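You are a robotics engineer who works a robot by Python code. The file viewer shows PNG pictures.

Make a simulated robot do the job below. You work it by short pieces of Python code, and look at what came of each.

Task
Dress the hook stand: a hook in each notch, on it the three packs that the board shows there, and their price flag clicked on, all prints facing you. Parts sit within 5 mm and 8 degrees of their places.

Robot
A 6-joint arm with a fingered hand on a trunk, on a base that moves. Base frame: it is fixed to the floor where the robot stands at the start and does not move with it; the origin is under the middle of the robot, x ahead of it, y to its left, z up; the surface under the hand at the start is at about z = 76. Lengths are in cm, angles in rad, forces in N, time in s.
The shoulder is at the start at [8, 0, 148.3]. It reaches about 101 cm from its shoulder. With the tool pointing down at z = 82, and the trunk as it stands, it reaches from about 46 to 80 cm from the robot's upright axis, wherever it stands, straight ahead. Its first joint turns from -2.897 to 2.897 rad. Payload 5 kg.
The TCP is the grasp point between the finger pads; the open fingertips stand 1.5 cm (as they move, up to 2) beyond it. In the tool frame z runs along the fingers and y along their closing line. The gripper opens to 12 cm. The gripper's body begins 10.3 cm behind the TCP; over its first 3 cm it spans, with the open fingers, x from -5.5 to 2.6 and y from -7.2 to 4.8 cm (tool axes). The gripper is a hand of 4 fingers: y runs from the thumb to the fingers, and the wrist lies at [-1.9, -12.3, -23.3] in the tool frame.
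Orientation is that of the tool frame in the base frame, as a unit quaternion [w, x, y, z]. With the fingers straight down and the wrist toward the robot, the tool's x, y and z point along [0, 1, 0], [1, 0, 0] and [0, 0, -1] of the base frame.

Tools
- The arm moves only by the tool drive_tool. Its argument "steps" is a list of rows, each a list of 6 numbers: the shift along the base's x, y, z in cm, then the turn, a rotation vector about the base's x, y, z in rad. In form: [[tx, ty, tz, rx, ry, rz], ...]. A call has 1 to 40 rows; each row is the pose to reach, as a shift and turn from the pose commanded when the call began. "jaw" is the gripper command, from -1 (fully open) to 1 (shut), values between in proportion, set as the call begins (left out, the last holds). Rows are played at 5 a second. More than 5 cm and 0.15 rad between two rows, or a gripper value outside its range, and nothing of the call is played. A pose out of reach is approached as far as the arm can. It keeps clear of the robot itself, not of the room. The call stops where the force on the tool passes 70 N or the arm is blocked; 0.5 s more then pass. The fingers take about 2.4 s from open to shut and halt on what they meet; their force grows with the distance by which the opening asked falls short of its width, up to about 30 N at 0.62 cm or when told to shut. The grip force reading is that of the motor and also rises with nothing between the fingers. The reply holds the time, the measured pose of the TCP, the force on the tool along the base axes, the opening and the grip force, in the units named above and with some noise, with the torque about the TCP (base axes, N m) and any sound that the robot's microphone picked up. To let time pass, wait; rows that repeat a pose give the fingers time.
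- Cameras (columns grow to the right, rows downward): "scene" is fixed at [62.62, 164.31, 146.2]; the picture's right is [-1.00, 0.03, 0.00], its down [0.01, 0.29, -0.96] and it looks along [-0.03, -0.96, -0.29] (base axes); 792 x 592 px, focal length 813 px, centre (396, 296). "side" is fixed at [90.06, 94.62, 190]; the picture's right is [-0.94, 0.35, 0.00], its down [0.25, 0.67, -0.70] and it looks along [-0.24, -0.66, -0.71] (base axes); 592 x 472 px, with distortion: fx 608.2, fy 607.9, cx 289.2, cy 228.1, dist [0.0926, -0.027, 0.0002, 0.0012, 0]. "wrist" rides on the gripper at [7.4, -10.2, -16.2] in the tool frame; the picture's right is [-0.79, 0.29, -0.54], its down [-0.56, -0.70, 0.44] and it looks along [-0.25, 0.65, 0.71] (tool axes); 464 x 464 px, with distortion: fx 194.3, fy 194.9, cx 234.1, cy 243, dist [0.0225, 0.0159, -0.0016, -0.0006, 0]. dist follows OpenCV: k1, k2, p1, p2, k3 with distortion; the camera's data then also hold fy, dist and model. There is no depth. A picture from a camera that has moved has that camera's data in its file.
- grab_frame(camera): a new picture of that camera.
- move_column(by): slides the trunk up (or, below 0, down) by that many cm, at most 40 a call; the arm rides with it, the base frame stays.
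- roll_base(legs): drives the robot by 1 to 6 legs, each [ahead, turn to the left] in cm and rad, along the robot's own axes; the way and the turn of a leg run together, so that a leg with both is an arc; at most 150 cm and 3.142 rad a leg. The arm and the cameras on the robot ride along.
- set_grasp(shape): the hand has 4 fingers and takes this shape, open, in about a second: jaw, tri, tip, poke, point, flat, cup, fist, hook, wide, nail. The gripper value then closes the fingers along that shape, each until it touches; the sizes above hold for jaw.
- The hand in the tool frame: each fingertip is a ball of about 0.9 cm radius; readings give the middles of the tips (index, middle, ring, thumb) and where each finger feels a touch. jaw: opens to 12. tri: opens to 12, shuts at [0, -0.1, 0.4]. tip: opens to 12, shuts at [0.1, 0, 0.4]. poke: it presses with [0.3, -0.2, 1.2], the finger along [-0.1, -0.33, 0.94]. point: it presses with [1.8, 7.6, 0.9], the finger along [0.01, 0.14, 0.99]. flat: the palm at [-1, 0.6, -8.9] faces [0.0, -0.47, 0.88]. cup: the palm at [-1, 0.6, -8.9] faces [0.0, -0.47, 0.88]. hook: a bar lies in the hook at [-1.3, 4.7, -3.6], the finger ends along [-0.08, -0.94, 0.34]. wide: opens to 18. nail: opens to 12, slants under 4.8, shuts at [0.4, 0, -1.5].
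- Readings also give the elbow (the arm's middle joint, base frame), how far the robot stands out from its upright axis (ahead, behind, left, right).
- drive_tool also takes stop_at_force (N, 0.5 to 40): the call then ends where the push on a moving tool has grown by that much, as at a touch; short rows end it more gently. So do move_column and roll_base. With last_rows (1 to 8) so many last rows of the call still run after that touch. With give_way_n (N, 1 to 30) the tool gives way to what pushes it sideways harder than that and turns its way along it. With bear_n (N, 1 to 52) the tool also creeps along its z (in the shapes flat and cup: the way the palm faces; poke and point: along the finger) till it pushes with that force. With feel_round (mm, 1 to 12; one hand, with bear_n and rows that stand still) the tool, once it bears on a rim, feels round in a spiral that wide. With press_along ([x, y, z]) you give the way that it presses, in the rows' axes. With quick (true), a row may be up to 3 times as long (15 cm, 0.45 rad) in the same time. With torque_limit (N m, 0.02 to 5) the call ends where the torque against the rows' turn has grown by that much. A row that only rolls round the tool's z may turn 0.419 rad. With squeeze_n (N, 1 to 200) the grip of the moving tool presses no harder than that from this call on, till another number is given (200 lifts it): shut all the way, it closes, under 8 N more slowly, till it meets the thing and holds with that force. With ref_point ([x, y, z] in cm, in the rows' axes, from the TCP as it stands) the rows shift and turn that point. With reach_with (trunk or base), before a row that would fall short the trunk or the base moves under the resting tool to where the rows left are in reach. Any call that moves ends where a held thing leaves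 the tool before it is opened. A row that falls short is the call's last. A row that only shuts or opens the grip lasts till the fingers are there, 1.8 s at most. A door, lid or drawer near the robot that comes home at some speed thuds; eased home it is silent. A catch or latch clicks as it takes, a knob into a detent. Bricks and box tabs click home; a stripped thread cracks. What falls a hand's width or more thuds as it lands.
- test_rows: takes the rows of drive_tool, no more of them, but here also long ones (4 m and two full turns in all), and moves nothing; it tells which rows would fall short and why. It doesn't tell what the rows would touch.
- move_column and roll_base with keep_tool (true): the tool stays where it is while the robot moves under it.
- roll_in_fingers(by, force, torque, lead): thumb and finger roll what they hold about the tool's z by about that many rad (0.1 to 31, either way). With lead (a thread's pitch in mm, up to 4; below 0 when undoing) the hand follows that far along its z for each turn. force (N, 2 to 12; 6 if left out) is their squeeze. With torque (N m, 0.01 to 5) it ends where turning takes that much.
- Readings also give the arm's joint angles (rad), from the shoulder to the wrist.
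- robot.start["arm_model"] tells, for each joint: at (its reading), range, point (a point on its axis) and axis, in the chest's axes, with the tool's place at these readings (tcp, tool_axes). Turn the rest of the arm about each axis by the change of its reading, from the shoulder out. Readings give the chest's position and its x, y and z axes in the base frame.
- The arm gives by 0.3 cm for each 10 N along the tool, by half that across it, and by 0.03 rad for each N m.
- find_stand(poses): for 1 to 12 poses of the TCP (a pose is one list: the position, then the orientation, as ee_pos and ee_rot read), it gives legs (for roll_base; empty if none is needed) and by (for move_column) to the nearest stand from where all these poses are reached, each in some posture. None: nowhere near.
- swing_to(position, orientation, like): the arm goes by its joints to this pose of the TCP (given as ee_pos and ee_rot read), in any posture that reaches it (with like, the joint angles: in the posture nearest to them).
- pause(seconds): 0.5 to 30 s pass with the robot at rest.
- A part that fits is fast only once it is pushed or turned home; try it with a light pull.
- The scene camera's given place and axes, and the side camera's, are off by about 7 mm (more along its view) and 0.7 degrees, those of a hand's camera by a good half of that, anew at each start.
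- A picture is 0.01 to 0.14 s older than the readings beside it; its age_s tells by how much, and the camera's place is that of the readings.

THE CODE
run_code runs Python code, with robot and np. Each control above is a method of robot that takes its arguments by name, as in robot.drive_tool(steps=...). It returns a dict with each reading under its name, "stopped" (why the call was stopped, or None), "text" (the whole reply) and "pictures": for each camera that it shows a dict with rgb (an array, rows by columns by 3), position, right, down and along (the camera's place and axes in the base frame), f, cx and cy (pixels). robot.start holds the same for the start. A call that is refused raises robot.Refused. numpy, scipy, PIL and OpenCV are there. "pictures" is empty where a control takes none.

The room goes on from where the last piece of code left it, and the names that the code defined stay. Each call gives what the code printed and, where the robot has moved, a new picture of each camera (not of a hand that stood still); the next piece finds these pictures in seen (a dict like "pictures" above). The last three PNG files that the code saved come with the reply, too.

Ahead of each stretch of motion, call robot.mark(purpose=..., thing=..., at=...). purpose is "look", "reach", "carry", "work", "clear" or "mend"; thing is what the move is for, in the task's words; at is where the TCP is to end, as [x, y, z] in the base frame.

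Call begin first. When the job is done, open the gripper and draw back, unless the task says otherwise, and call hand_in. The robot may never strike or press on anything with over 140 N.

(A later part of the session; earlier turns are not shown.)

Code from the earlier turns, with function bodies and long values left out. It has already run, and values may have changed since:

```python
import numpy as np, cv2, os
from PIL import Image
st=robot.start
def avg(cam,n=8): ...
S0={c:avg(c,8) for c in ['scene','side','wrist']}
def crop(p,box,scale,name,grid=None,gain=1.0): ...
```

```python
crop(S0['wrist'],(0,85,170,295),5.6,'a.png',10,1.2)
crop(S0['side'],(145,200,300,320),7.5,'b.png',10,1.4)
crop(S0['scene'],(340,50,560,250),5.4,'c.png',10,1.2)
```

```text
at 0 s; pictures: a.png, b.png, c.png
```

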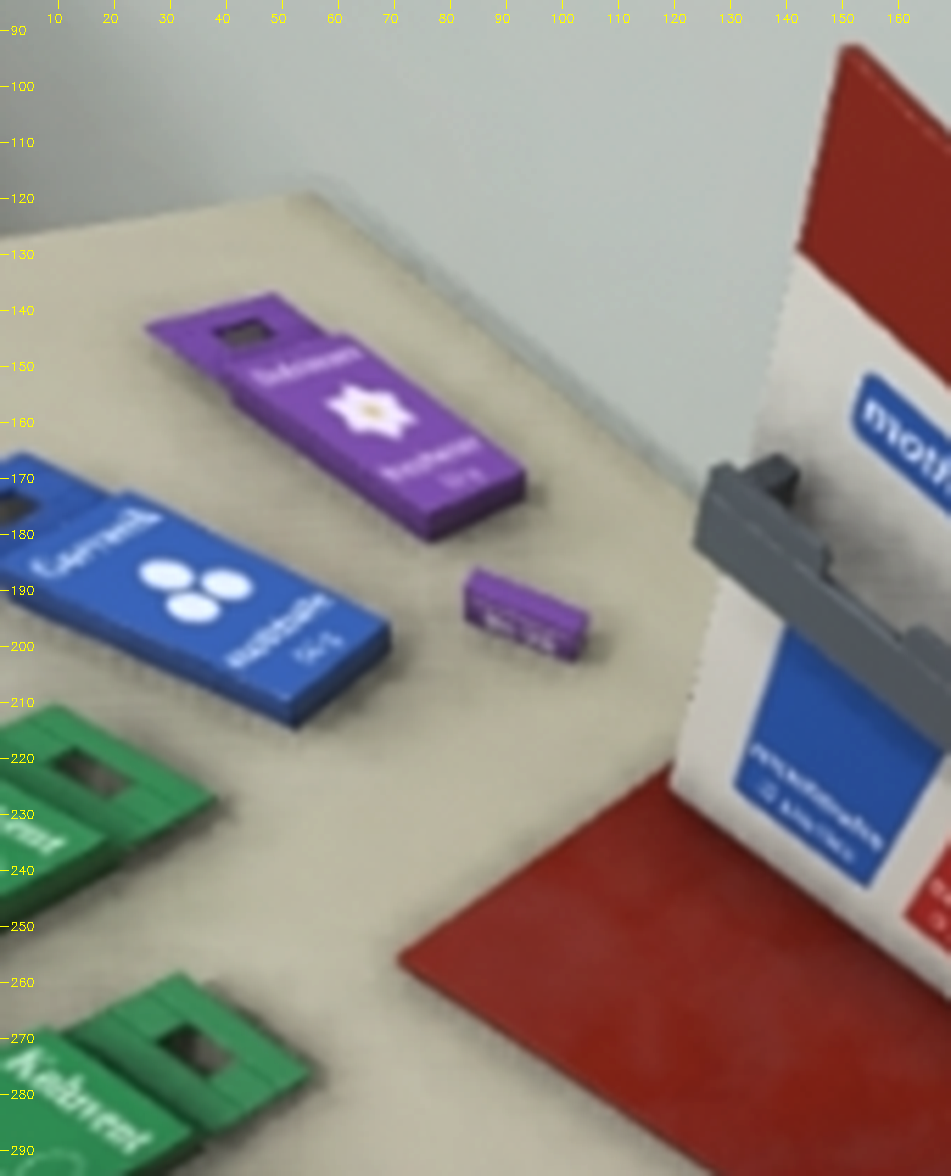

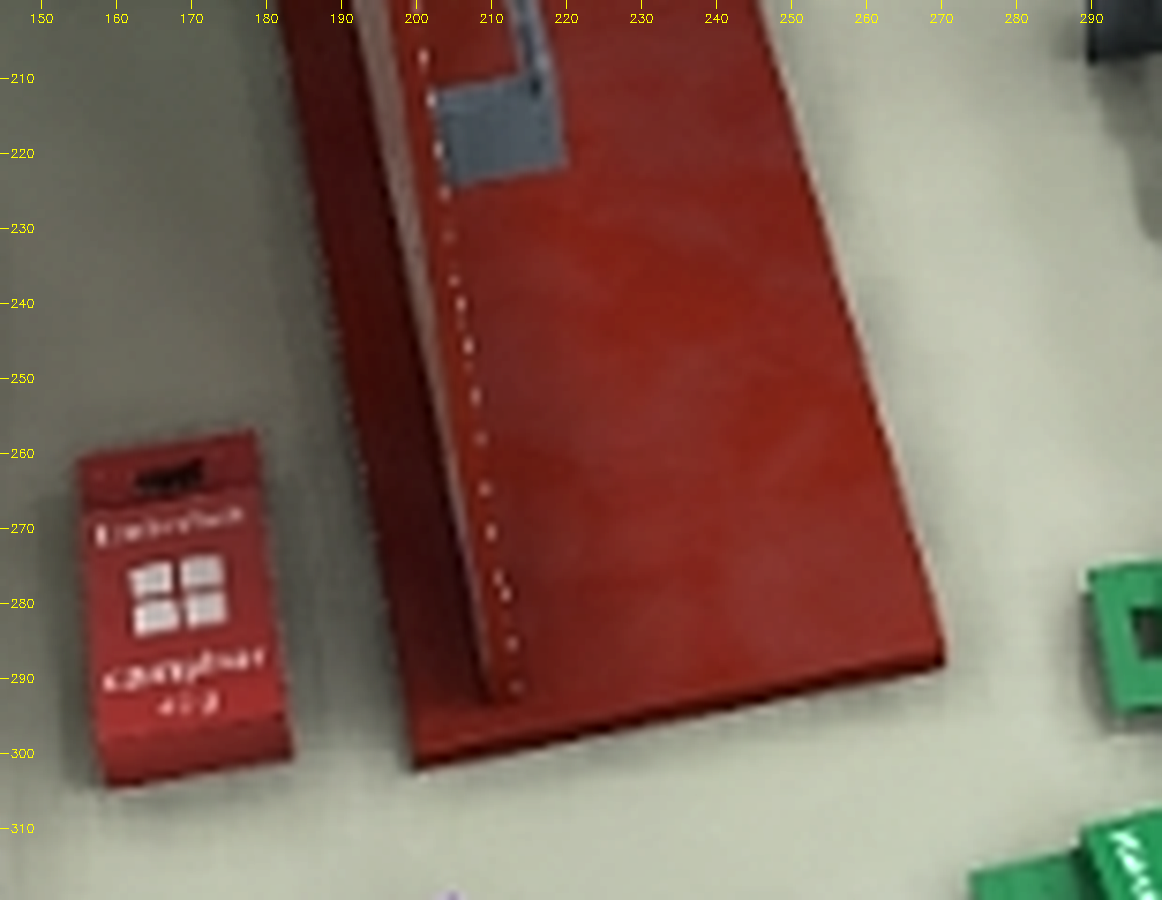

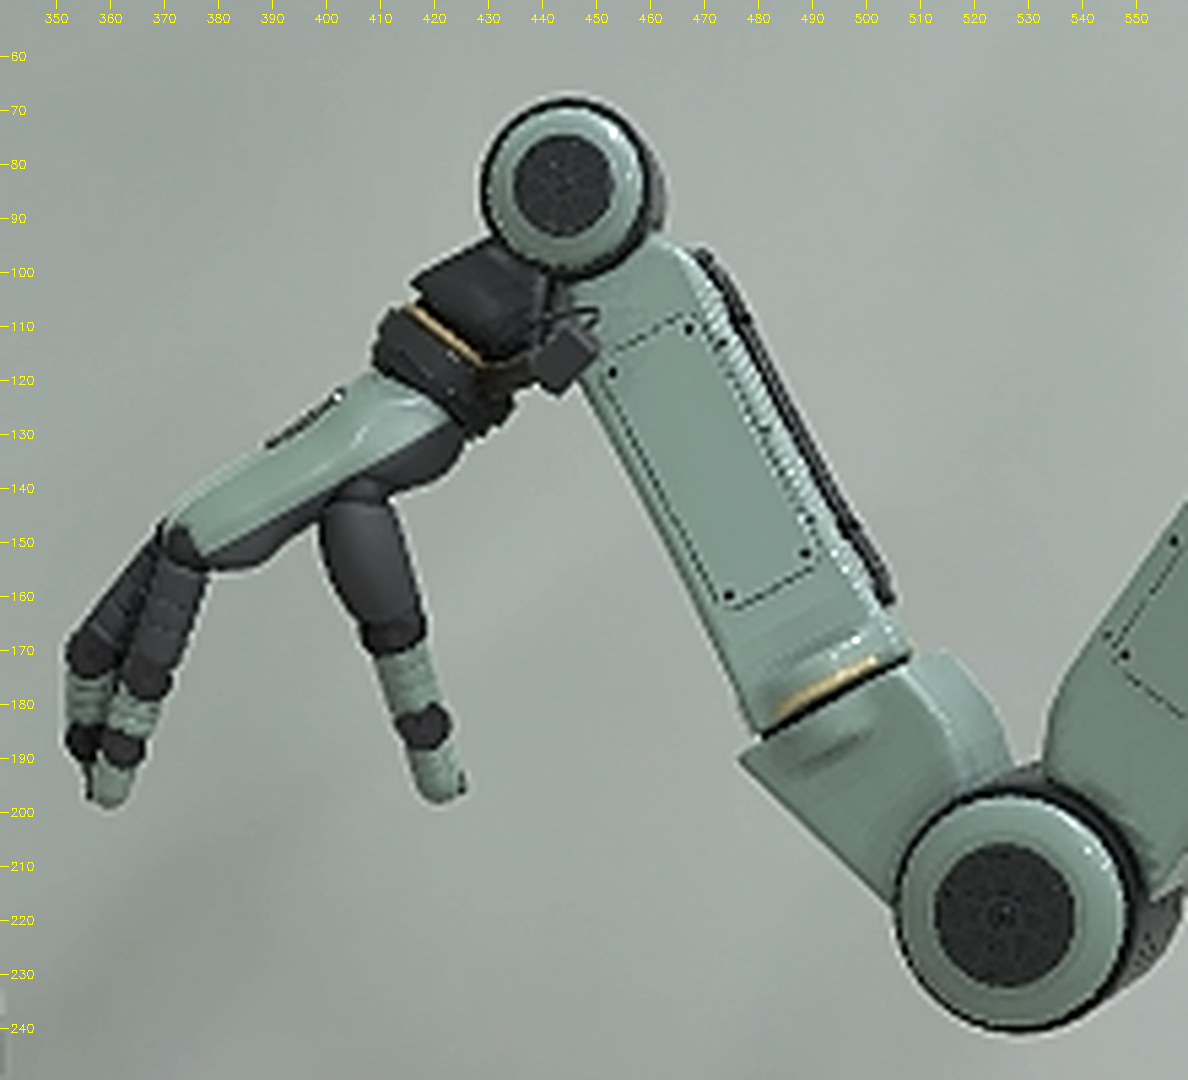

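```python
from scipy.spatial.transform import Rotation as Rot
from scipy.optimize import least_squares
np.set_printoptions(precision=3,suppress=True,linewidth=160)
def q2R(q): return Rot.from_quat([q[1],q[2],q[3],q[0]]).as_matrix()
def R2q(R):
    q=Rot.from_matrix(R).as_quat(); return [q[3],q[0],q[1],q[2]]
def rv(v): return Rot.from_rotvec(v).as_matrix()
def Rz(a): return rv([0,0,a])
def Ry(a): return rv([0,a,0])
def Rx(a): return rv([a,0,0])
def orth(M):
    U,s,V=np.linalg.svd(M); return U@V
class Cam:
    def __init__(s,p,corr=None):
        s.R=orth(np.array([p['right'],p['down'],p['along']]).T); s.p=np.array(p['position'],float)
        s.f=p['f']; s.fy=p.get('fy',p['f']); s.cx=p['cx']; s.cy=p['cy']; s.d=np.array(p.get('dist',np.zeros(5)),float)
        if corr is not None:
            s.p=s.p+s.R@corr[:3]; s.R=s.R@rv(corr[3:6])
    def proj(s,X):
        X=np.asarray(X,float); c=(X-s.p)@s.R
        x=c[...,0]/c[...,2]; y=c[...,1]/c[...,2]; r2=x*x+y*y; k1,k2,p1,p2,k3=s.d
        g=1+k1*r2+k2*r2*r2+k3*r2**3
        xd=x*g+2*p1*x*y+p2*(r2+2*x*x); yd=y*g+p1*(r2+2*y*y)+2*p2*x*y
        return np.stack([s.f*xd+s.cx-0.5,s.fy*yd+s.cy-0.5],-1)
    def ray(s,uv):
        uv=np.asarray(uv,float); xd=(uv[...,0]+0.5-s.cx)/s.f; yd=(uv[...,1]+0.5-s.cy)/s.fy
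        x,y=xd.copy(),yd.copy(); k1,k2,p1,p2,k3=s.d
        for i in range(30):
            r2=x*x+y*y; g=1+k1*r2+k2*r2*r2+k3*r2**3
            x=(xd-2*p1*x*y-p2*(r2+2*x*x))/g; y=(yd-p1*(r2+2*y*y)-2*p2*x*y)/g
        d=np.stack([x,y,np.ones_like(x)],-1)@s.R.T
        return d/np.linalg.norm(d,axis=-1,keepdims=True)
    def hit(s,uv,val,ax=2):
        d=s.ray(uv); t=(val-s.p[ax])/d[...,ax]; return s.p+d*t[...,None]
def tri(obs):
    A=np.zeros((3,3)); b=np.zeros(3)
    for c,uv in obs:
        d=c.ray(uv); M=np.eye(3)-np.outer(d,d); A+=M; b+=M@c.p
    X=np.linalg.solve(A,b); return X,[np.round(c.proj(X)-uv,1) for c,uv in obs]
def px(x0,y0,sc): return lambda X,Y: np.array([x0+X/sc-0.5,y0+Y/sc-0.5])
sA=px(210,355,8); sB=px(335,380,9); sC=px(275,288,5.4); sD=px(275,175,9); sE=px(400,320,11); sF=px(340,50,5.4)
dA=px(170,290,5.5); dB=px(120,85,5.5); dC=px(145,200,7.5); dD=px(150,40,6); dE=px(280,175,10)
wA=px(0,85,5.6); wB=px(140,310,6.5); wC=px(110,150,7); wD=px(0,290,7)
PT={ # name: scene, side, wrist
'P1a':(sA(209,541),dA(69,380),wA(524,470)),'P1b':(sA(446,546),dA(218,344),wA(428,516)),
'P1c':(sA(113,719),dA(104,594),wA(347,334)),'P1d':(sA(367,727),dA(261,556),None),
'P1e':(sA(78,836),dA(120,696),wA(274,292)),'P1f':(sA(335,843),dA(283,657),wA(143,327)),
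'P1star':(sA(279,641),dA(167,479),wA(371,411)),
'B1a':(sA(702,489),dA(342,236),wA(389,624)),'B1b':(sA(935,472),dA(476,182),wA(293,704)),
'B1c':(sA(716,660),dA(438,417),wA(130,490)),'B1d':(sA(958,646),dA(574,361),None),
'B1e':(sA(720,772),dA(477,513),wA(22,451)),'B1f':(sA(974,757),dA(616,452),None),
'G1a':(sB(289,288),dA(654,113),None),'G1b':(sB(721,291),dA(874,59),None),'G1c':(sB(719,404),dA(918,165),None),
'G1e':(sB(136,328),dA(572,146),wA(218,798)),'G1f':(sB(116,448),dA(613,262),wA(57,703)),
'G2e':(sB(460,143),dE(100,1010),wA(312,1072)),'G2f':(sB(415,243),None,wA(178,972)),
'G2b':(sB(1008,140),dE(635,921),None),'G2c':(sB(981,237),dE(682,1100),None),
'B2e':(sB(697,510),dA(931,243),None),'B2f':(sB(973,541),dA(1075,230),None),
'B2a':(sB(568,757),dA(980,514),None),'B2b':(sB(861,785),dA(1138,505),None),
'R1a':(sA(240,258),dC(94,738),None),'R1b':(sA(458,263),dC(287,711),None),'R1f':(sA(570,124),dC(256,429),None),
'plFL':(sB(241,177),dC(944,648),wA(397,958)),'plFR':(sC(568,222),dB(641,448),wB(399,229)),'plBL':(sA(578,330),dC(409,752),None),
'bdTL':(sD(162,393),None,wA(843,46)),'bdTR':(sD(459,91),dD(121,75),None),
'barLb':(sD(345,1086),dC(568,166),wC(97,227)),
'P2star':(sC(675,124),dB(676,275),wB(713,579)),'P3star':(sC(1030,196),dB(1046,340),None),
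'B3e':(None,dB(818,384),wB(456,626)),'B3f':(None,dB(923,368),wB(377,838)),
'G3e':(sC(812,92),dB(765,171),wB(825,926)),'G3f':(sC(803,126),dB(773,233),wB(722,836)),
'R3f':(sC(405,62),None,wB(982,351)),
'stud1':(sE(819,510),dE(797,587),None),'stud2':(sE(808,408),dE(727,433),None),'stud3':(sE(803,313),dE(657,287),wD(84,978)),'stud4':(sE(797,224),dE(592,150),wD(344,1089)),
'sad1':(sE(314,516),dE(408,670),wD(155,219)),'sad2':(sE(320,417),dE(345,515),wD(376,336)),'sad3':(sE(330,320),dE(288,366),wD(576,446)),'sad4':(sE(335,230),dE(232,224),wD(762,552)),
}
CN=['scene','side','wrist']
R0=q2R(st['ee_rot']); p0=np.array(st['ee_pos'])
tipsW=[p0+R0@np.array(t) for t in st['fingertips']]
KN=[('scene',tipsW[3],sF(440,780)),('scene',tipsW[0],sF(110,784))]
c0={c:Cam(S0[c]) for c in CN}
names=list(PT)
X0=np.array([tri([(c0[c],u) for c,u in zip(CN,PT[n]) if u is not None])[0] for n in names])
def res(v):
    cs={c:Cam(S0[c],v[6*i:6*i+6]) for i,c in enumerate(CN)}
    X=v[18:].reshape(-1,3); r=[]
    for n,x in zip(names,X):
        for c,u in zip(CN,PT[n]):
            if u is not None: r+=list((cs[c].proj(x)-u)/0.4)
    for c,x,u in KN: r+=list((cs[c].proj(x)-u)/0.7)
    sg=np.array([.5,.5,.8,.008,.008,.008]*2+[.25,.25,.4,.0045,.0045,.0045])
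    r+=list(v[:18]/sg)
    D=dict(zip(names,X))
    for grp in (['P1e','P1f','B1e','B1f','G1e','G1f','G2e','G2f','B2e','B2f','R1f','B3e','B3f','G3e','G3f','R3f'],['plFL','plFR','plBL'],['P1star','P2star','P3star']):
        z=np.array([D[g][2] for g in grp]); r+=list((z-z.mean())/0.12)
    return np.array(r)
sol=least_squares(res,np.r_[np.zeros(18),X0.ravel()],loss='soft_l1')
CORR={c:sol.x[6*i:6*i+6] for i,c in enumerate(CN)}; print(CORR)
cs={c:Cam(S0[c],CORR[c]) for c in CN}
for n,x in zip(names,sol.x[18:].reshape(-1,3)):
    print(n,np.round(x,2),[np.round(cs[c].proj(x)-u,1) for c,u in zip(CN,PT[n]) if u is not None])
for c,x,u in KN: print(cs[c].proj(x)-u)
```

```text
{'scene': array([ 0.004, -0.161, -0.12 ,  0.002,  0.004, -0.002]), 'side': array([-0.518,  0.439,  0.649, -0.003, -0.007, -0.002]), 'wrist': array([-0.045,  0.073, -0.2  ,  0.001, -0.   , -0.004])}
P1a [87.85 20.11 78.37] [array([0.1, 0.1]), array([ 0.1, -0. ]), array([ 0.3, -0.3])]
P1b [82.15 20.45 78.32] [array([0. , 0.1]), array([-0.1, -0.1]), array([-0.1, -0. ])]
P1c [88.64 29.31 78.34] [array([0.1, 0. ]), array([0., 0.]), array([ 0.1, -0.1])]
P1d [82.88 29.77 78.28] [array([-0.1,  0. ]), array([ 0.1, -0.1])]
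P1e [88.92 32.89 77.33] [array([-0.2, -0.2]), array([0.4, 0.3]), array([0.1, 0.3])]
P1f [83.15 33.35 77.28] [array([ 0., -0.]), array([-0.,  0.]), array([-0.,  0.])]
P1star [85.4  25.62 78.44] [array([ 0.1, -0.1]), array([-0. ,  0.1]), array([0., 0.])]
B1a [76.23 17.34 78.29] [array([0.1, 0.1]), array([ 0.2, -0. ]), array([ 0.3, -0.3])]
B1b [70.56 16.62 78.32] [array([0.1, 0.2]), array([-0.4, -0.2]), array([-0.1, -0. ])]
B1c [75.19 26.63 78.36] [array([ 0.1, -0.4]), array([-0.1,  0.5]), array([-0. ,  0.2])]
B1d [69.56 25.91 78.22] [array([ 0.4, -0.1]), array([-0.4,  0.2])]
B1e [74.85 30.26 77.28] [array([0.1, 0. ]), array([-0.2,  0. ]), array([-0.,  0.])]
B1f [69.11 29.63 77.26] [array([ 0.1, -0.1]), array([-0.1,  0.1])]
G1a [62.63 16.   78.39] [array([ 0.1, -0. ]), array([-0.1,  0. ])]
G1b [53.11 16.54 78.44] [array([ 0.1, -0. ]), array([-0.1,  0. ])]
G1c [53.48 22.04 78.34] [array([ 0.1, -0. ]), array([-0.1,  0.1])]
G1e [66.05 15.6  77.27] [array([-0.1,  0.1]), array([ 0. , -0.1]), array([-0.,  0.])]
G1f [66.39 21.43 77.22] [array([-0.2, -0.1]), array([-0.3, -0.1]), array([-0.3,  0.2])]
G2e [58.61  5.65 77.28] [array([-0.1,  0.1]), array([-0.1, -0.1]), array([-0.1,  0.1])]
G2f [59.75 11.28 77.29] [array([0.1, 0.1]), array([ 0., -0.])]
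G2b [45.95  8.35 78.4 ] [array([ 0.2, -0.1]), array([-0.2,  0.1])]
G2c [47.11 13.8  78.42] [array([ 0.1, -0. ]), array([-0.1,  0.1])]
B2e [54.12 25.01 77.31] [array([0. , 0.1]), array([-0. , -0.1])]
B2f [48.44 26.38 77.23] [array([ 0. , -0.1]), array([-0. ,  0.1])]
B2a [57.35 37.1  78.09] [array([-0.2,  0.1]), array([ 0.2, -0.2])]
B2b [51.8  38.86 78.35] [array([-0.2,  0.1]), array([ 0.2, -0.1])]
R1a [89.7   2.26 78.24] [array([ 0.1, -0. ]), array([-0.1,  0.1])]
R1b [83.86  3.44 78.49] [array([-0.3,  0.1]), array([ 0.3, -0.2])]
R1f [82.16 -9.43 77.29] [array([-0.1,  0.1]), array([ 0.1, -0.1])]
plFL [63.8   6.89 77.06] [array([-0.3, -0. ]), array([ 0.2, -0.3]), array([-0.1, -0.1])]
plFR [ 59.53 -32.71  78.99] [array([-1.5,  0.5]), array([3.4, 7.3]), array([4.7, 0.4])]
plBL [80.57  5.57 77.52] [array([-0.6, -0.2]), array([ 0.7, -0.1])]
bdTL [ 77.04   4.53 115.14] [array([0., 0.]), array([ 0., -0.])]
bdTR [ 72.47 -38.85 115.14] [array([ 0., -0.]), array([-0.,  0.])]
barLb [73.48  3.97 99.02] [array([-0., -0.]), array([-0.2, -0.1]), array([-0.2,  0.1])]
P2star [ 53.33 -50.34  78.38] [array([-0. , -0.1]), array([ 0. , -0.1]), array([-0.1, -0. ])]
P3star [ 36.5  -37.93  78.44] [array([0.1, 0. ]), array([-0.1,  0. ])]
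B3e [ 48.71 -40.01  77.27] [array([-0.2, -0. ]), array([-0.1,  0.1])]
B3f [ 43.04 -39.36  77.28] [array([-0.3, -0. ]), array([-0.1,  0.1])]
G3e [ 45.47 -59.32  77.27] [array([ 0.5, -0.1]), array([-0.3,  0.2]), array([ 0., -0.])]
G3f [ 46.52 -53.85  77.14] [array([-0.1, -0.2]), array([ 0.5, -0.3]), array([-0.1, -0.1])]
R3f [ 67.38 -65.36  77.26] [array([0.2, 0. ]), array([ 0.1, -0.2])]
stud1 [39.71  3.26 82.82] [array([ 0., -0.]), array([-0.,  0.])]
stud2 [39.2  -2.12 82.89] [array([ 0.2, -0.1]), array([-0.2,  0.1])]
stud3 [38.66 -7.65 82.86] [array([-0.2, -0. ]), array([-0.1,  0.1]), array([-0. ,  0.1])]
stud4 [ 38.05 -13.06  82.85] [array([0., 0.]), array([ 0.2, -0.1]), array([ 0., -0.])]
sad1 [49.45  2.26 82.42] [array([-0.1, -0. ]), array([0., 0.]), array([-0.,  0.])]
sad2 [48.88 -3.2  82.37] [array([0.1, 0. ]), array([ 0.2, -0. ]), array([ 0.1, -0.1])]
sad3 [48.3  -8.65 82.41] [array([-0.1,  0.1]), array([ 0.1, -0.1]), array([-0., -0.])]
sad4 [ 47.73 -14.14  82.4 ] [array([0.1, 0.1]), array([ 0.1, -0.2]), array([ 0. , -0.1])]
[-0.128 -0.28 ]
[0.157 0.416]
at 0 s; pictures: none, as the robot has not moved
```

```python
PT['plFR']=(sC(568,222),dB(641,448),None)
X0=sol.x[18:].reshape(-1,3)
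sol=least_squares(res,np.r_[np.zeros(18),X0.ravel()],loss='soft_l1')
CORR={c:sol.x[6*i:6*i+6] for i,c in enumerate(CN)}; print(CORR)
cs={c:Cam(S0[c],CORR[c]) for c in CN}
XP=dict(zip(names,sol.x[18:].reshape(-1,3)))
for n in ['plFL','plFR','plBL','bdTL','bdTR','barLb','sad1','sad2','sad3','sad4','stud1','stud2','stud3','stud4','P1e','P1a']:
    print(n,np.round(XP[n],2),[np.round(cs[c].proj(XP[n])-u,1) for c,u in zip(CN,PT[n]) if u is not None])
def rect(p,cam,o,eu,ev,ur,vr,res,name=None,step=1,gain=1.0):
    # picture of the plane o+u*eu+v*ev ; u to the right, v downward from vr[0] to vr[1]
    us=np.arange(0,abs(ur[1]-ur[0]),1/res)*np.sign(ur[1]-ur[0])+ur[0]; vs=np.arange(0,abs(vr[1]-vr[0]),1/res)*np.sign(vr[1]-vr[0])+vr[0]
    U,V=np.meshgrid(us,vs); X=np.array(o,float)+U[...,None]*np.array(eu,float)+V[...,None]*np.array(ev,float)
    uv=cam.proj(X).astype(np.float32)
    behind=((X-cam.p)@cam.R)[...,2]<=0.5; uv[behind]=-10
    a=cv2.remap(p['rgb'],uv[...,0],uv[...,1],cv2.INTER_CUBIC)
    a=np.clip(a*float(gain),0,255).astype(np.uint8)
    for u in np.arange(np.ceil(min(ur)/step)*step,max(ur),step):
        x=int(round(abs(u-ur[0])*res)); cv2.line(a,(x,0),(x,7),(255,255,0),1); cv2.putText(a,'%g'%round(u,2),(x-8,19),0,0.38,(255,255,0),1)
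        for v in np.arange(np.ceil(min(vr)/step)*step,max(vr),step):
            y=int(round(abs(v-vr[0])*res)); cv2.circle(a,(x,y),1,(255,255,0),-1)
    for v in np.arange(np.ceil(min(vr)/step)*step,max(vr),step):
        y=int(round(abs(v-vr[0])*res)); cv2.line(a,(0,y),(7,y),(255,255,0),1); cv2.putText(a,'%g'%round(v,2),(9,y+4),0,0.38,(255,255,0),1)
    if name: Image.fromarray(a).save(name)
    return a
rect(S0['side'],cs['side'],[0,0,78.35],[0,-1,0],[1,0,0],(-50,75),(100,25),10,'a.png',5,1.2)
d=XP['bdTL']-XP['bdTR']; yaw=np.arctan2(-d[0],d[1]); print(yaw,np.linalg.norm(d))
d2=XP['sad1']-XP['sad4']; print(np.arctan2(-d2[0],d2[1]),np.linalg.norm(d2)/3)
RS=Rz(yaw); OS=(XP['bdTL']+XP['bdTR'])/2; OS[2]=0; print(OS)
toS=lambda X:(np.array(X)-OS)@RS
for n in ['plFL','plFR','plBL','barLb','sad1','sad4','stud1','stud4']: print(n,toS(XP[n]))
xb=toS(XP['barLb'])[0]
rect(S0['wrist'],cs['wrist'],OS+RS[:,0]*xb,-RS[:,1],[0,0,1],(-24,24),(112,90),26,'b.png',2,1.4)
rect(S0['wrist'],cs['wrist'],OS,-RS[:,1],[0,0,1],(-24,24),(117,75),24,'c.png',2,1.2);
```

```text
{'scene': array([-0.031, -0.115, -0.139,  0.002,  0.004, -0.003]), 'side': array([-0.372,  0.486,  0.596, -0.002, -0.008, -0.002]), 'wrist': array([-0.029,  0.077, -0.198, -0.   ,  0.   , -0.005])}
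plFL [63.78  6.84 77.02] [array([-0.3, -0. ]), array([ 0.3, -0.2]), array([-0.1, -0. ])]
plFR [ 58.99 -38.39  77.14] [array([0. , 0.1]), array([-0. , -0.1])]
plBL [80.58  5.11 77.16] [array([-0.5,  0.4]), array([ 0.4, -0.4])]
bdTL [ 77.05   4.51 115.11] [array([0. , 0.1]), array([ 0., -0.])]
bdTR [ 72.46 -39.01 115.11] [array([ 0.1, -0. ]), array([-0.1,  0. ])]
barLb [73.46  3.94 99.  ] [array([ 0. , -0.1]), array([-0.3, -0. ]), array([-0.2,  0.1])]
sad1 [49.42  2.21 82.4 ] [array([-0.1, -0. ]), array([0., 0.]), array([0., 0.])]
sad2 [48.85 -3.25 82.36] [array([0., 0.]), array([0.2, 0. ]), array([ 0.1, -0.1])]
sad3 [48.27 -8.69 82.4 ] [array([-0.1,  0.1]), array([ 0.1, -0.1]), array([ 0., -0.])]
sad4 [ 47.7  -14.19  82.39] [array([0. , 0.1]), array([ 0.1, -0.1]), array([ 0. , -0.1])]
stud1 [39.67  3.21 82.81] [array([ 0., -0.]), array([-0.,  0.])]
stud2 [39.16 -2.18 82.88] [array([ 0.1, -0.1]), array([-0.2,  0.1])]
stud3 [38.63 -7.69 82.85] [array([-0.2, -0. ]), array([-0.1,  0.1]), array([-0. ,  0.1])]
stud4 [ 38.02 -13.1   82.85] [array([-0.,  0.]), array([ 0.3, -0. ]), array([ 0., -0.])]
P1e [88.9  32.86 77.28] [array([-0.2, -0.2]), array([0.4, 0.3]), array([0.1, 0.2])]
P1a [87.83 20.07 78.32] [array([0.1, 0.1]), array([0.1, 0. ]), array([ 0.3, -0.3])]
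-0.10497645833742492 43.763849826744014
-0.10430052898916782 5.496742736889126
[ 74.754 -17.249   0.   ]
plFL [-13.441  22.81   77.024]
plFR [-13.457 -22.679  77.138]
plBL [ 3.452 22.85  77.158]
barLb [-3.508 20.934 98.996]
sad1 [-27.236  16.701  82.404]
sad4 [-27.225   0.21   82.395]
stud1 [-37.032  16.668  82.807]
stud4 [-36.962   0.274  82.85 ]
at 0 s; pictures: a.png, b.png, c.png
```

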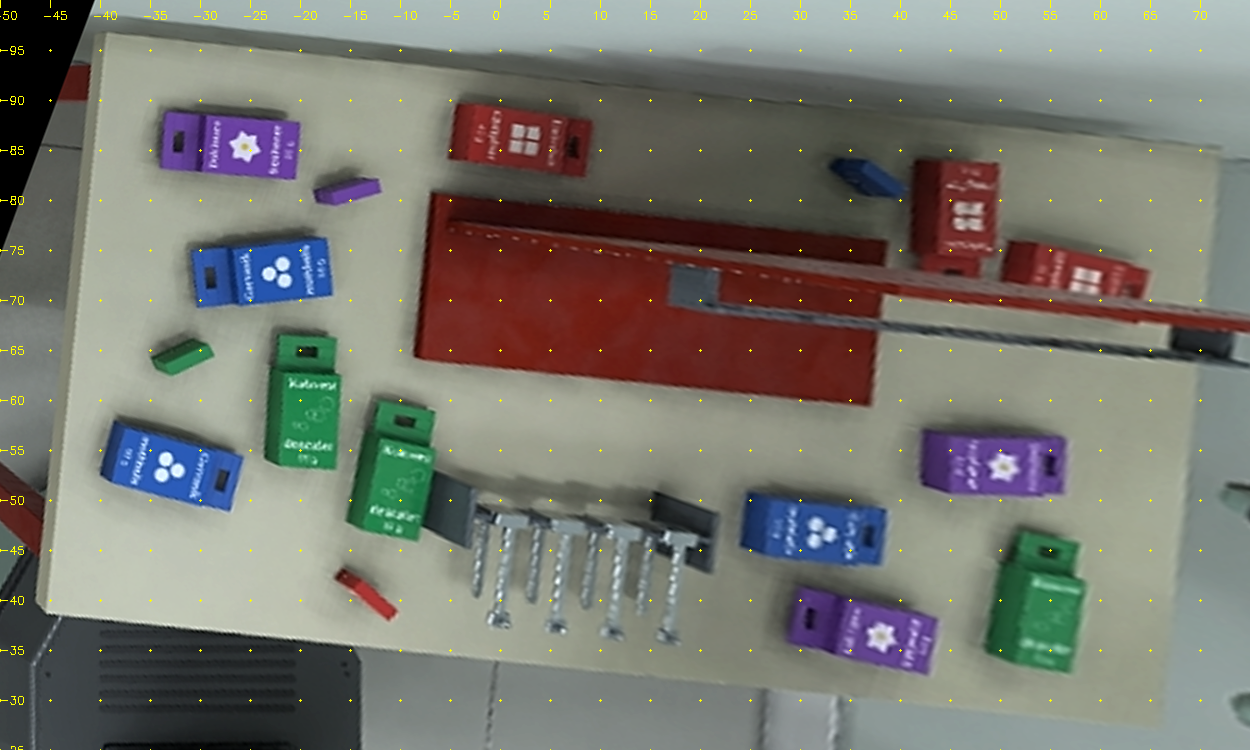

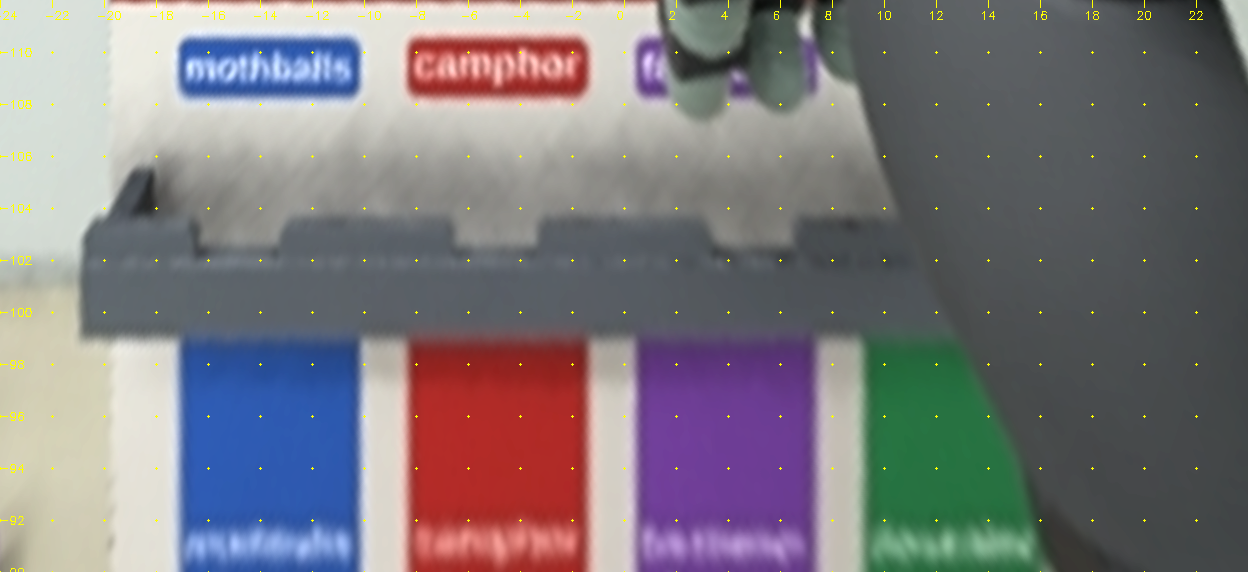

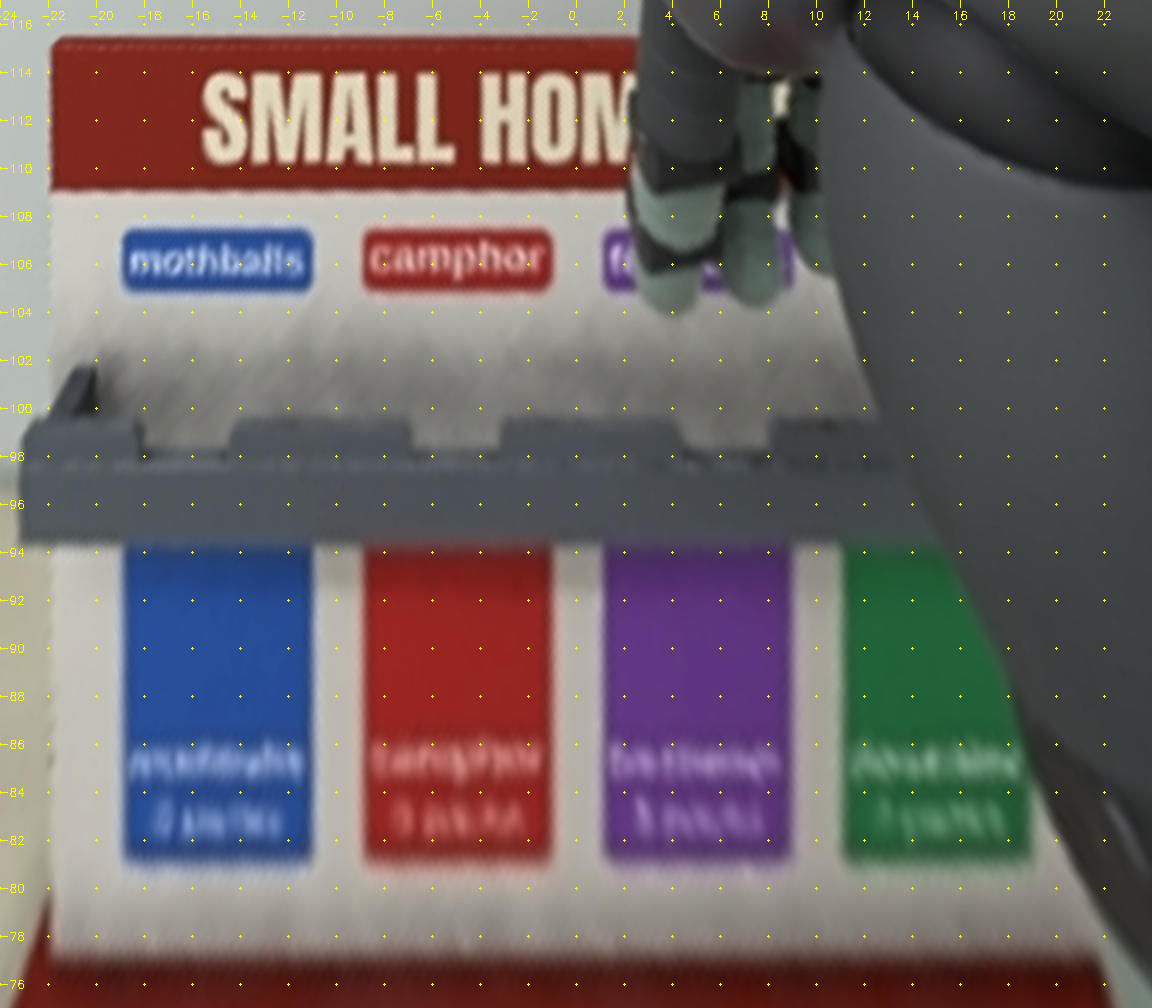

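```python
yaw=-0.1047; RS=Rz(yaw)
def frS(v): return OS+np.array(v,float)@RS.T
toS=lambda X:(np.array(X)-OS)@RS
rect(S0['wrist'],cs['wrist'],OS+[0,0,82.4],-RS[:,1],RS[:,0],(-21,5),(-23,-40),46,'a.png',1,1.1)
rect(S0['scene'],cs['scene'],frS([0,16.7,0]),-RS[:,0],[0,0,1],(23,40),(86,75),60,'b.png',1,1.2)
crop(S0['scene'],(520,0,792,592),2,'c.png',20,1.6)
for n,(c,uv) in dict(tFL=('side',(450,391)),tBL=('side',(157,459)),tFR=('side',(305,91)),tBR=('side',(126,115)),sFL=('scene',(517,496)),sBL=('scene',(168,482)),sFR=('scene',(488,298))).items():
    X=cs[c].hit(uv,76.0); print(n,X,toS(X))
for uv in [(701,14),(684,212),(674,214),(646,545),(640,45),(533,555),(792,10),(778,235)]:
    print(uv,cs['scene'].hit(uv,0,1),cs['scene'].hit(uv,8,1))
# wall: floor line / far wall
print(cs['scene'].hit((600,458),0),cs['scene'].hit((310,250),-150,1), cs['side'].hit((400,160),0))
print(robot.find_stand.__doc__, [m for m in dir(robot) if not m.startswith('_')])
```

```text
tFL [37.859 44.65  76.   ] [-43.162  57.704  76.   ]
tBL [96.934 38.216 76.   ] [16.262 57.478 76.   ]
tFR [ 25.966 -69.249  76.   ] [-43.087 -56.814  76.   ]
tBR [ 84.295 -75.769  76.   ] [ 15.605 -57.203  76.   ]
sFL [37.704 44.964 76.   ] [-43.349  58.     76.   ]
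sBL [96.696 38.544 76.   ] [15.992 57.78  76.   ]
sFR [ 25.725 -69.592  76.   ] [-43.29 -57.18  76.  ]
(701, 14) [ -2.723   0.    154.126] [  0.458   8.    153.748]
(684, 212) [ -3.502   0.    115.259] [ -0.282   8.    116.772]
(674, 214) [ -1.441   0.    114.846] [  1.678   8.    116.379]
(646, 545) [-2.846  0.    35.993] [ 0.341  8.    41.363]
(640, 45) [  8.724   0.    148.332] [ 11.348   8.    148.235]
(533, 555) [23.803  0.    33.855] [25.694  8.    39.329]
(792, 10) [-20.584   0.    154.961] [-16.533   8.    154.542]
(778, 235) [-24.061   0.    110.301] [-19.841   8.    112.055]
[ -25.739 -110.654    0.   ] [  84.485 -150.      72.156] [ -39.068 -106.38     0.   ]
None ['Refused', 'start']
at 0 s; pictures: a.png, b.png, c.png
```

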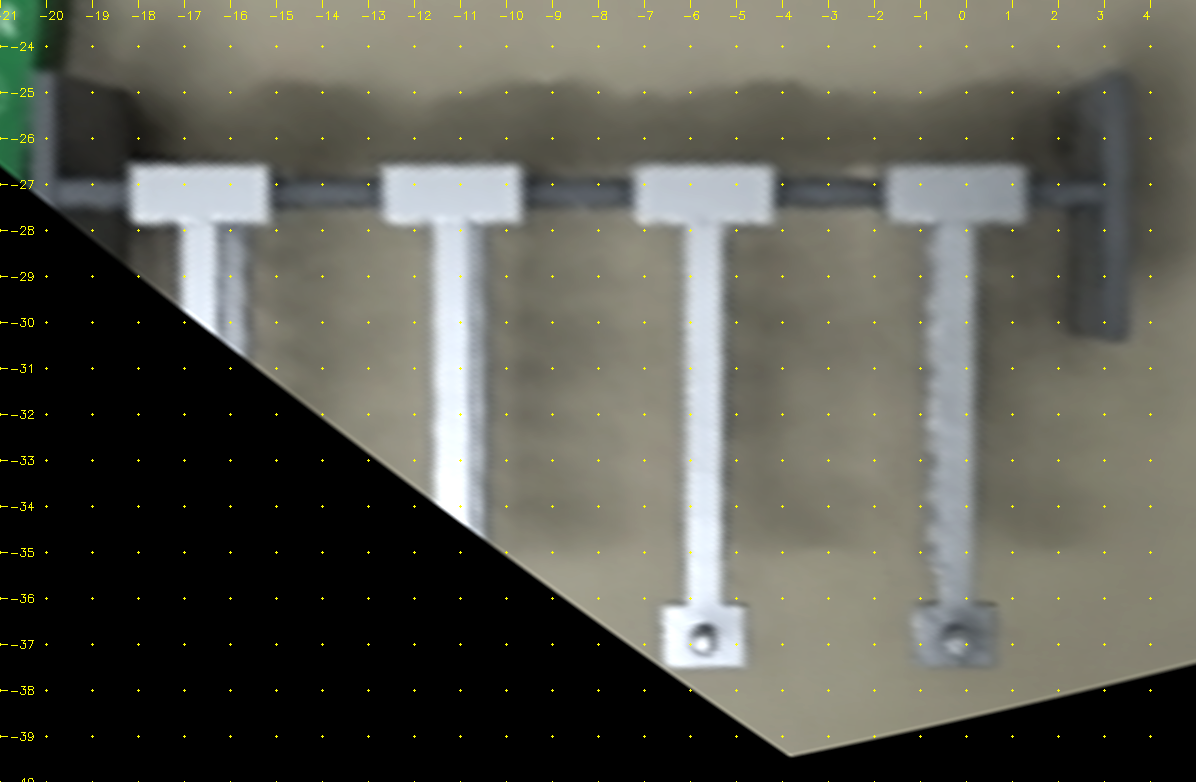

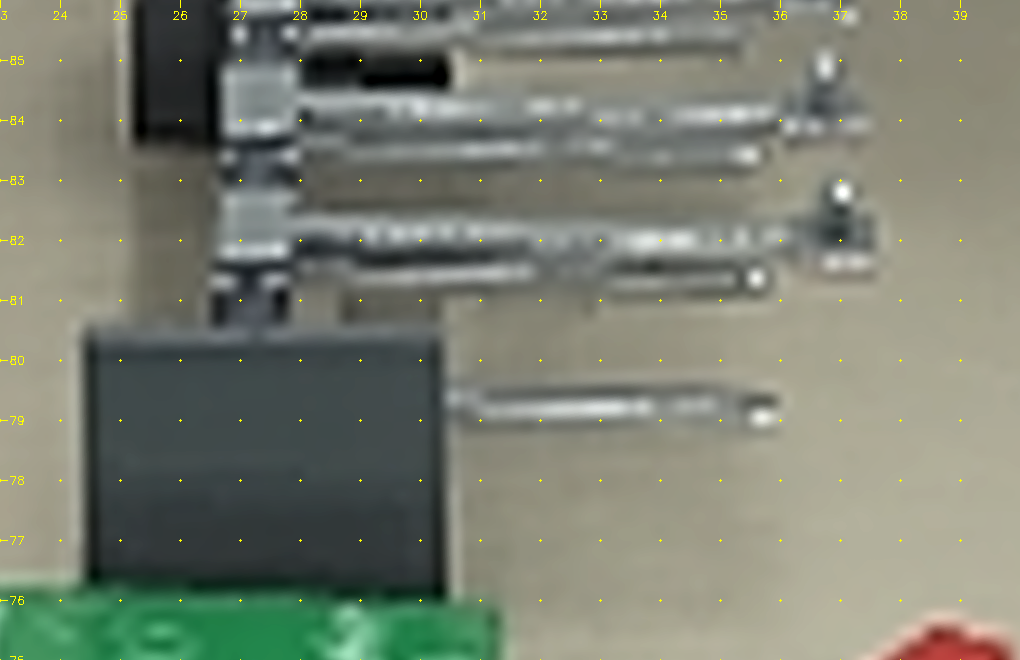

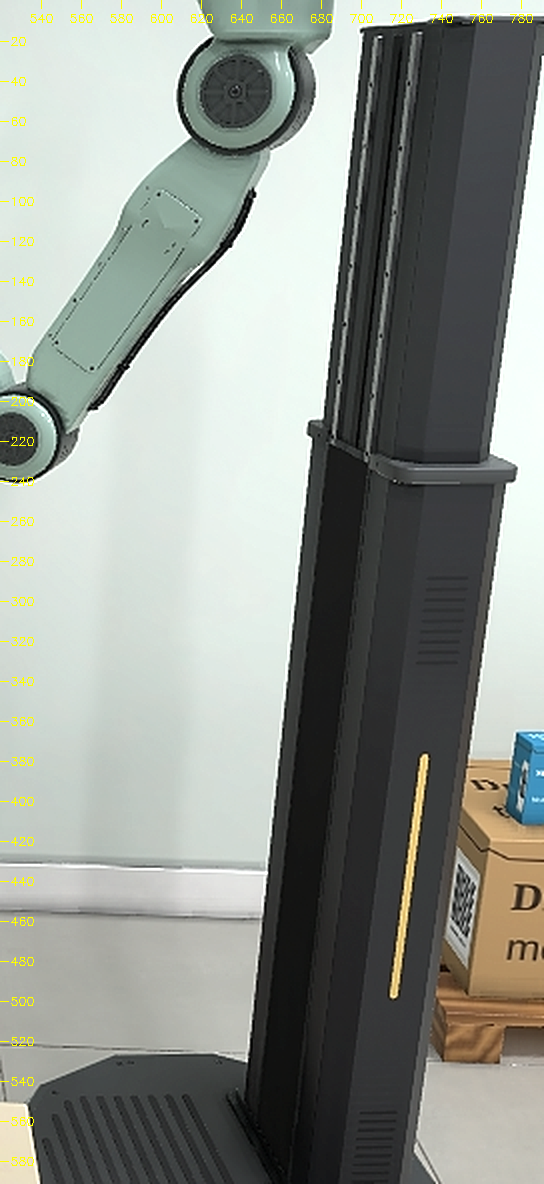

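```python
AM=st['arm_model']; JI=[0,1,3,4,5,6]
_at=np.array(AM['at'])[JI]; _pt=np.array(AM['point'])[JI]; _ax=np.array(AM['axis'])[JI]; _ax/=np.linalg.norm(_ax,axis=1,keepdims=True)
LIM=np.array(AM['range'])[JI]
_Rt=orth(np.array(AM['tool_axes']).T); _tcp=np.array(AM['tcp'])
def fk_ref(q):
    R=np.eye(3); t=np.zeros(3); out=[]
    for i in range(6):
        out.append((R@_pt[i]+t,R@_ax[i]))
        Ri=rv(_ax[i]*(q[i]-_at[i])); t=t+R@(_pt[i]-Ri@_pt[i]); R=R@Ri
    return R@_tcp+t,R@_Rt,out
p,R,o=fk_ref(np.zeros(6)); print(p,R); [print(a,b) for a,b in o]
WT=_Rt.T@(_pt[4]-_tcp); print('wrist in tool',WT,'flange axis',_Rt.T@_ax[5])
r=robot.test_rows(steps=[[0,0,-5,0,0,0],[25,40,-38,0,0,0]]); print(r['text'], r.keys())
r=robot.find_stand(poses=[[85,25,78,0,.707,.707,0],[79.5,-44,78,0,0,1,0]]); print(r['text'],r.keys())
```

```text
[   3.774    1.943 -100.693] [[-0.     0.799 -0.602]
 [ 1.     0.    -0.   ]
 [-0.    -0.602 -0.799]]
[ 7.99  0.01 10.51] [ 0. -0. -1.]
[7.99  0.009 0.01 ] [ 0. -1.  0.]
[ 11.857  -0.001 -40.699] [ 0. -1.  0.]
[  7.981   0.004 -51.578] [ 0. -0. -1.]
[  7.981   0.001 -74.689] [ 0. -1.  0.]
[  7.979   0.001 -81.687] [ 0. -0. -1.]
wrist in tool [ -1.945 -12.29  -23.3  ] flange axis [0.    0.602 0.799]
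would fall short: row 2 (row 2: the arm is stretched; short by 5.6 cm and 0.0 rad; the last pose is in reach with the trunk moved by -10.0 cm; with reach_with the robot looks for a place from which the rows are in reach)
fingertips at the last pose, as now bent (base frame): [[88.7, 23.3, 78.2], [88.8, 21.1, 78.1], [88.8, 18.9, 78.6], [75.0, 22.5, 78.4]] dict_keys(['stopped', 'text', 'would fall short', 'fingertips at the last pose, as now bent (base frame)', 'pictures'])
legs: [[0.0, -0.464], [33.54, 0.0], [0.0, 0.464]]
by: -10.0 dict_keys(['stopped', 'text', 'legs', 'by', 'pictures'])
at 0 s; pictures: scene, wrist, side
```

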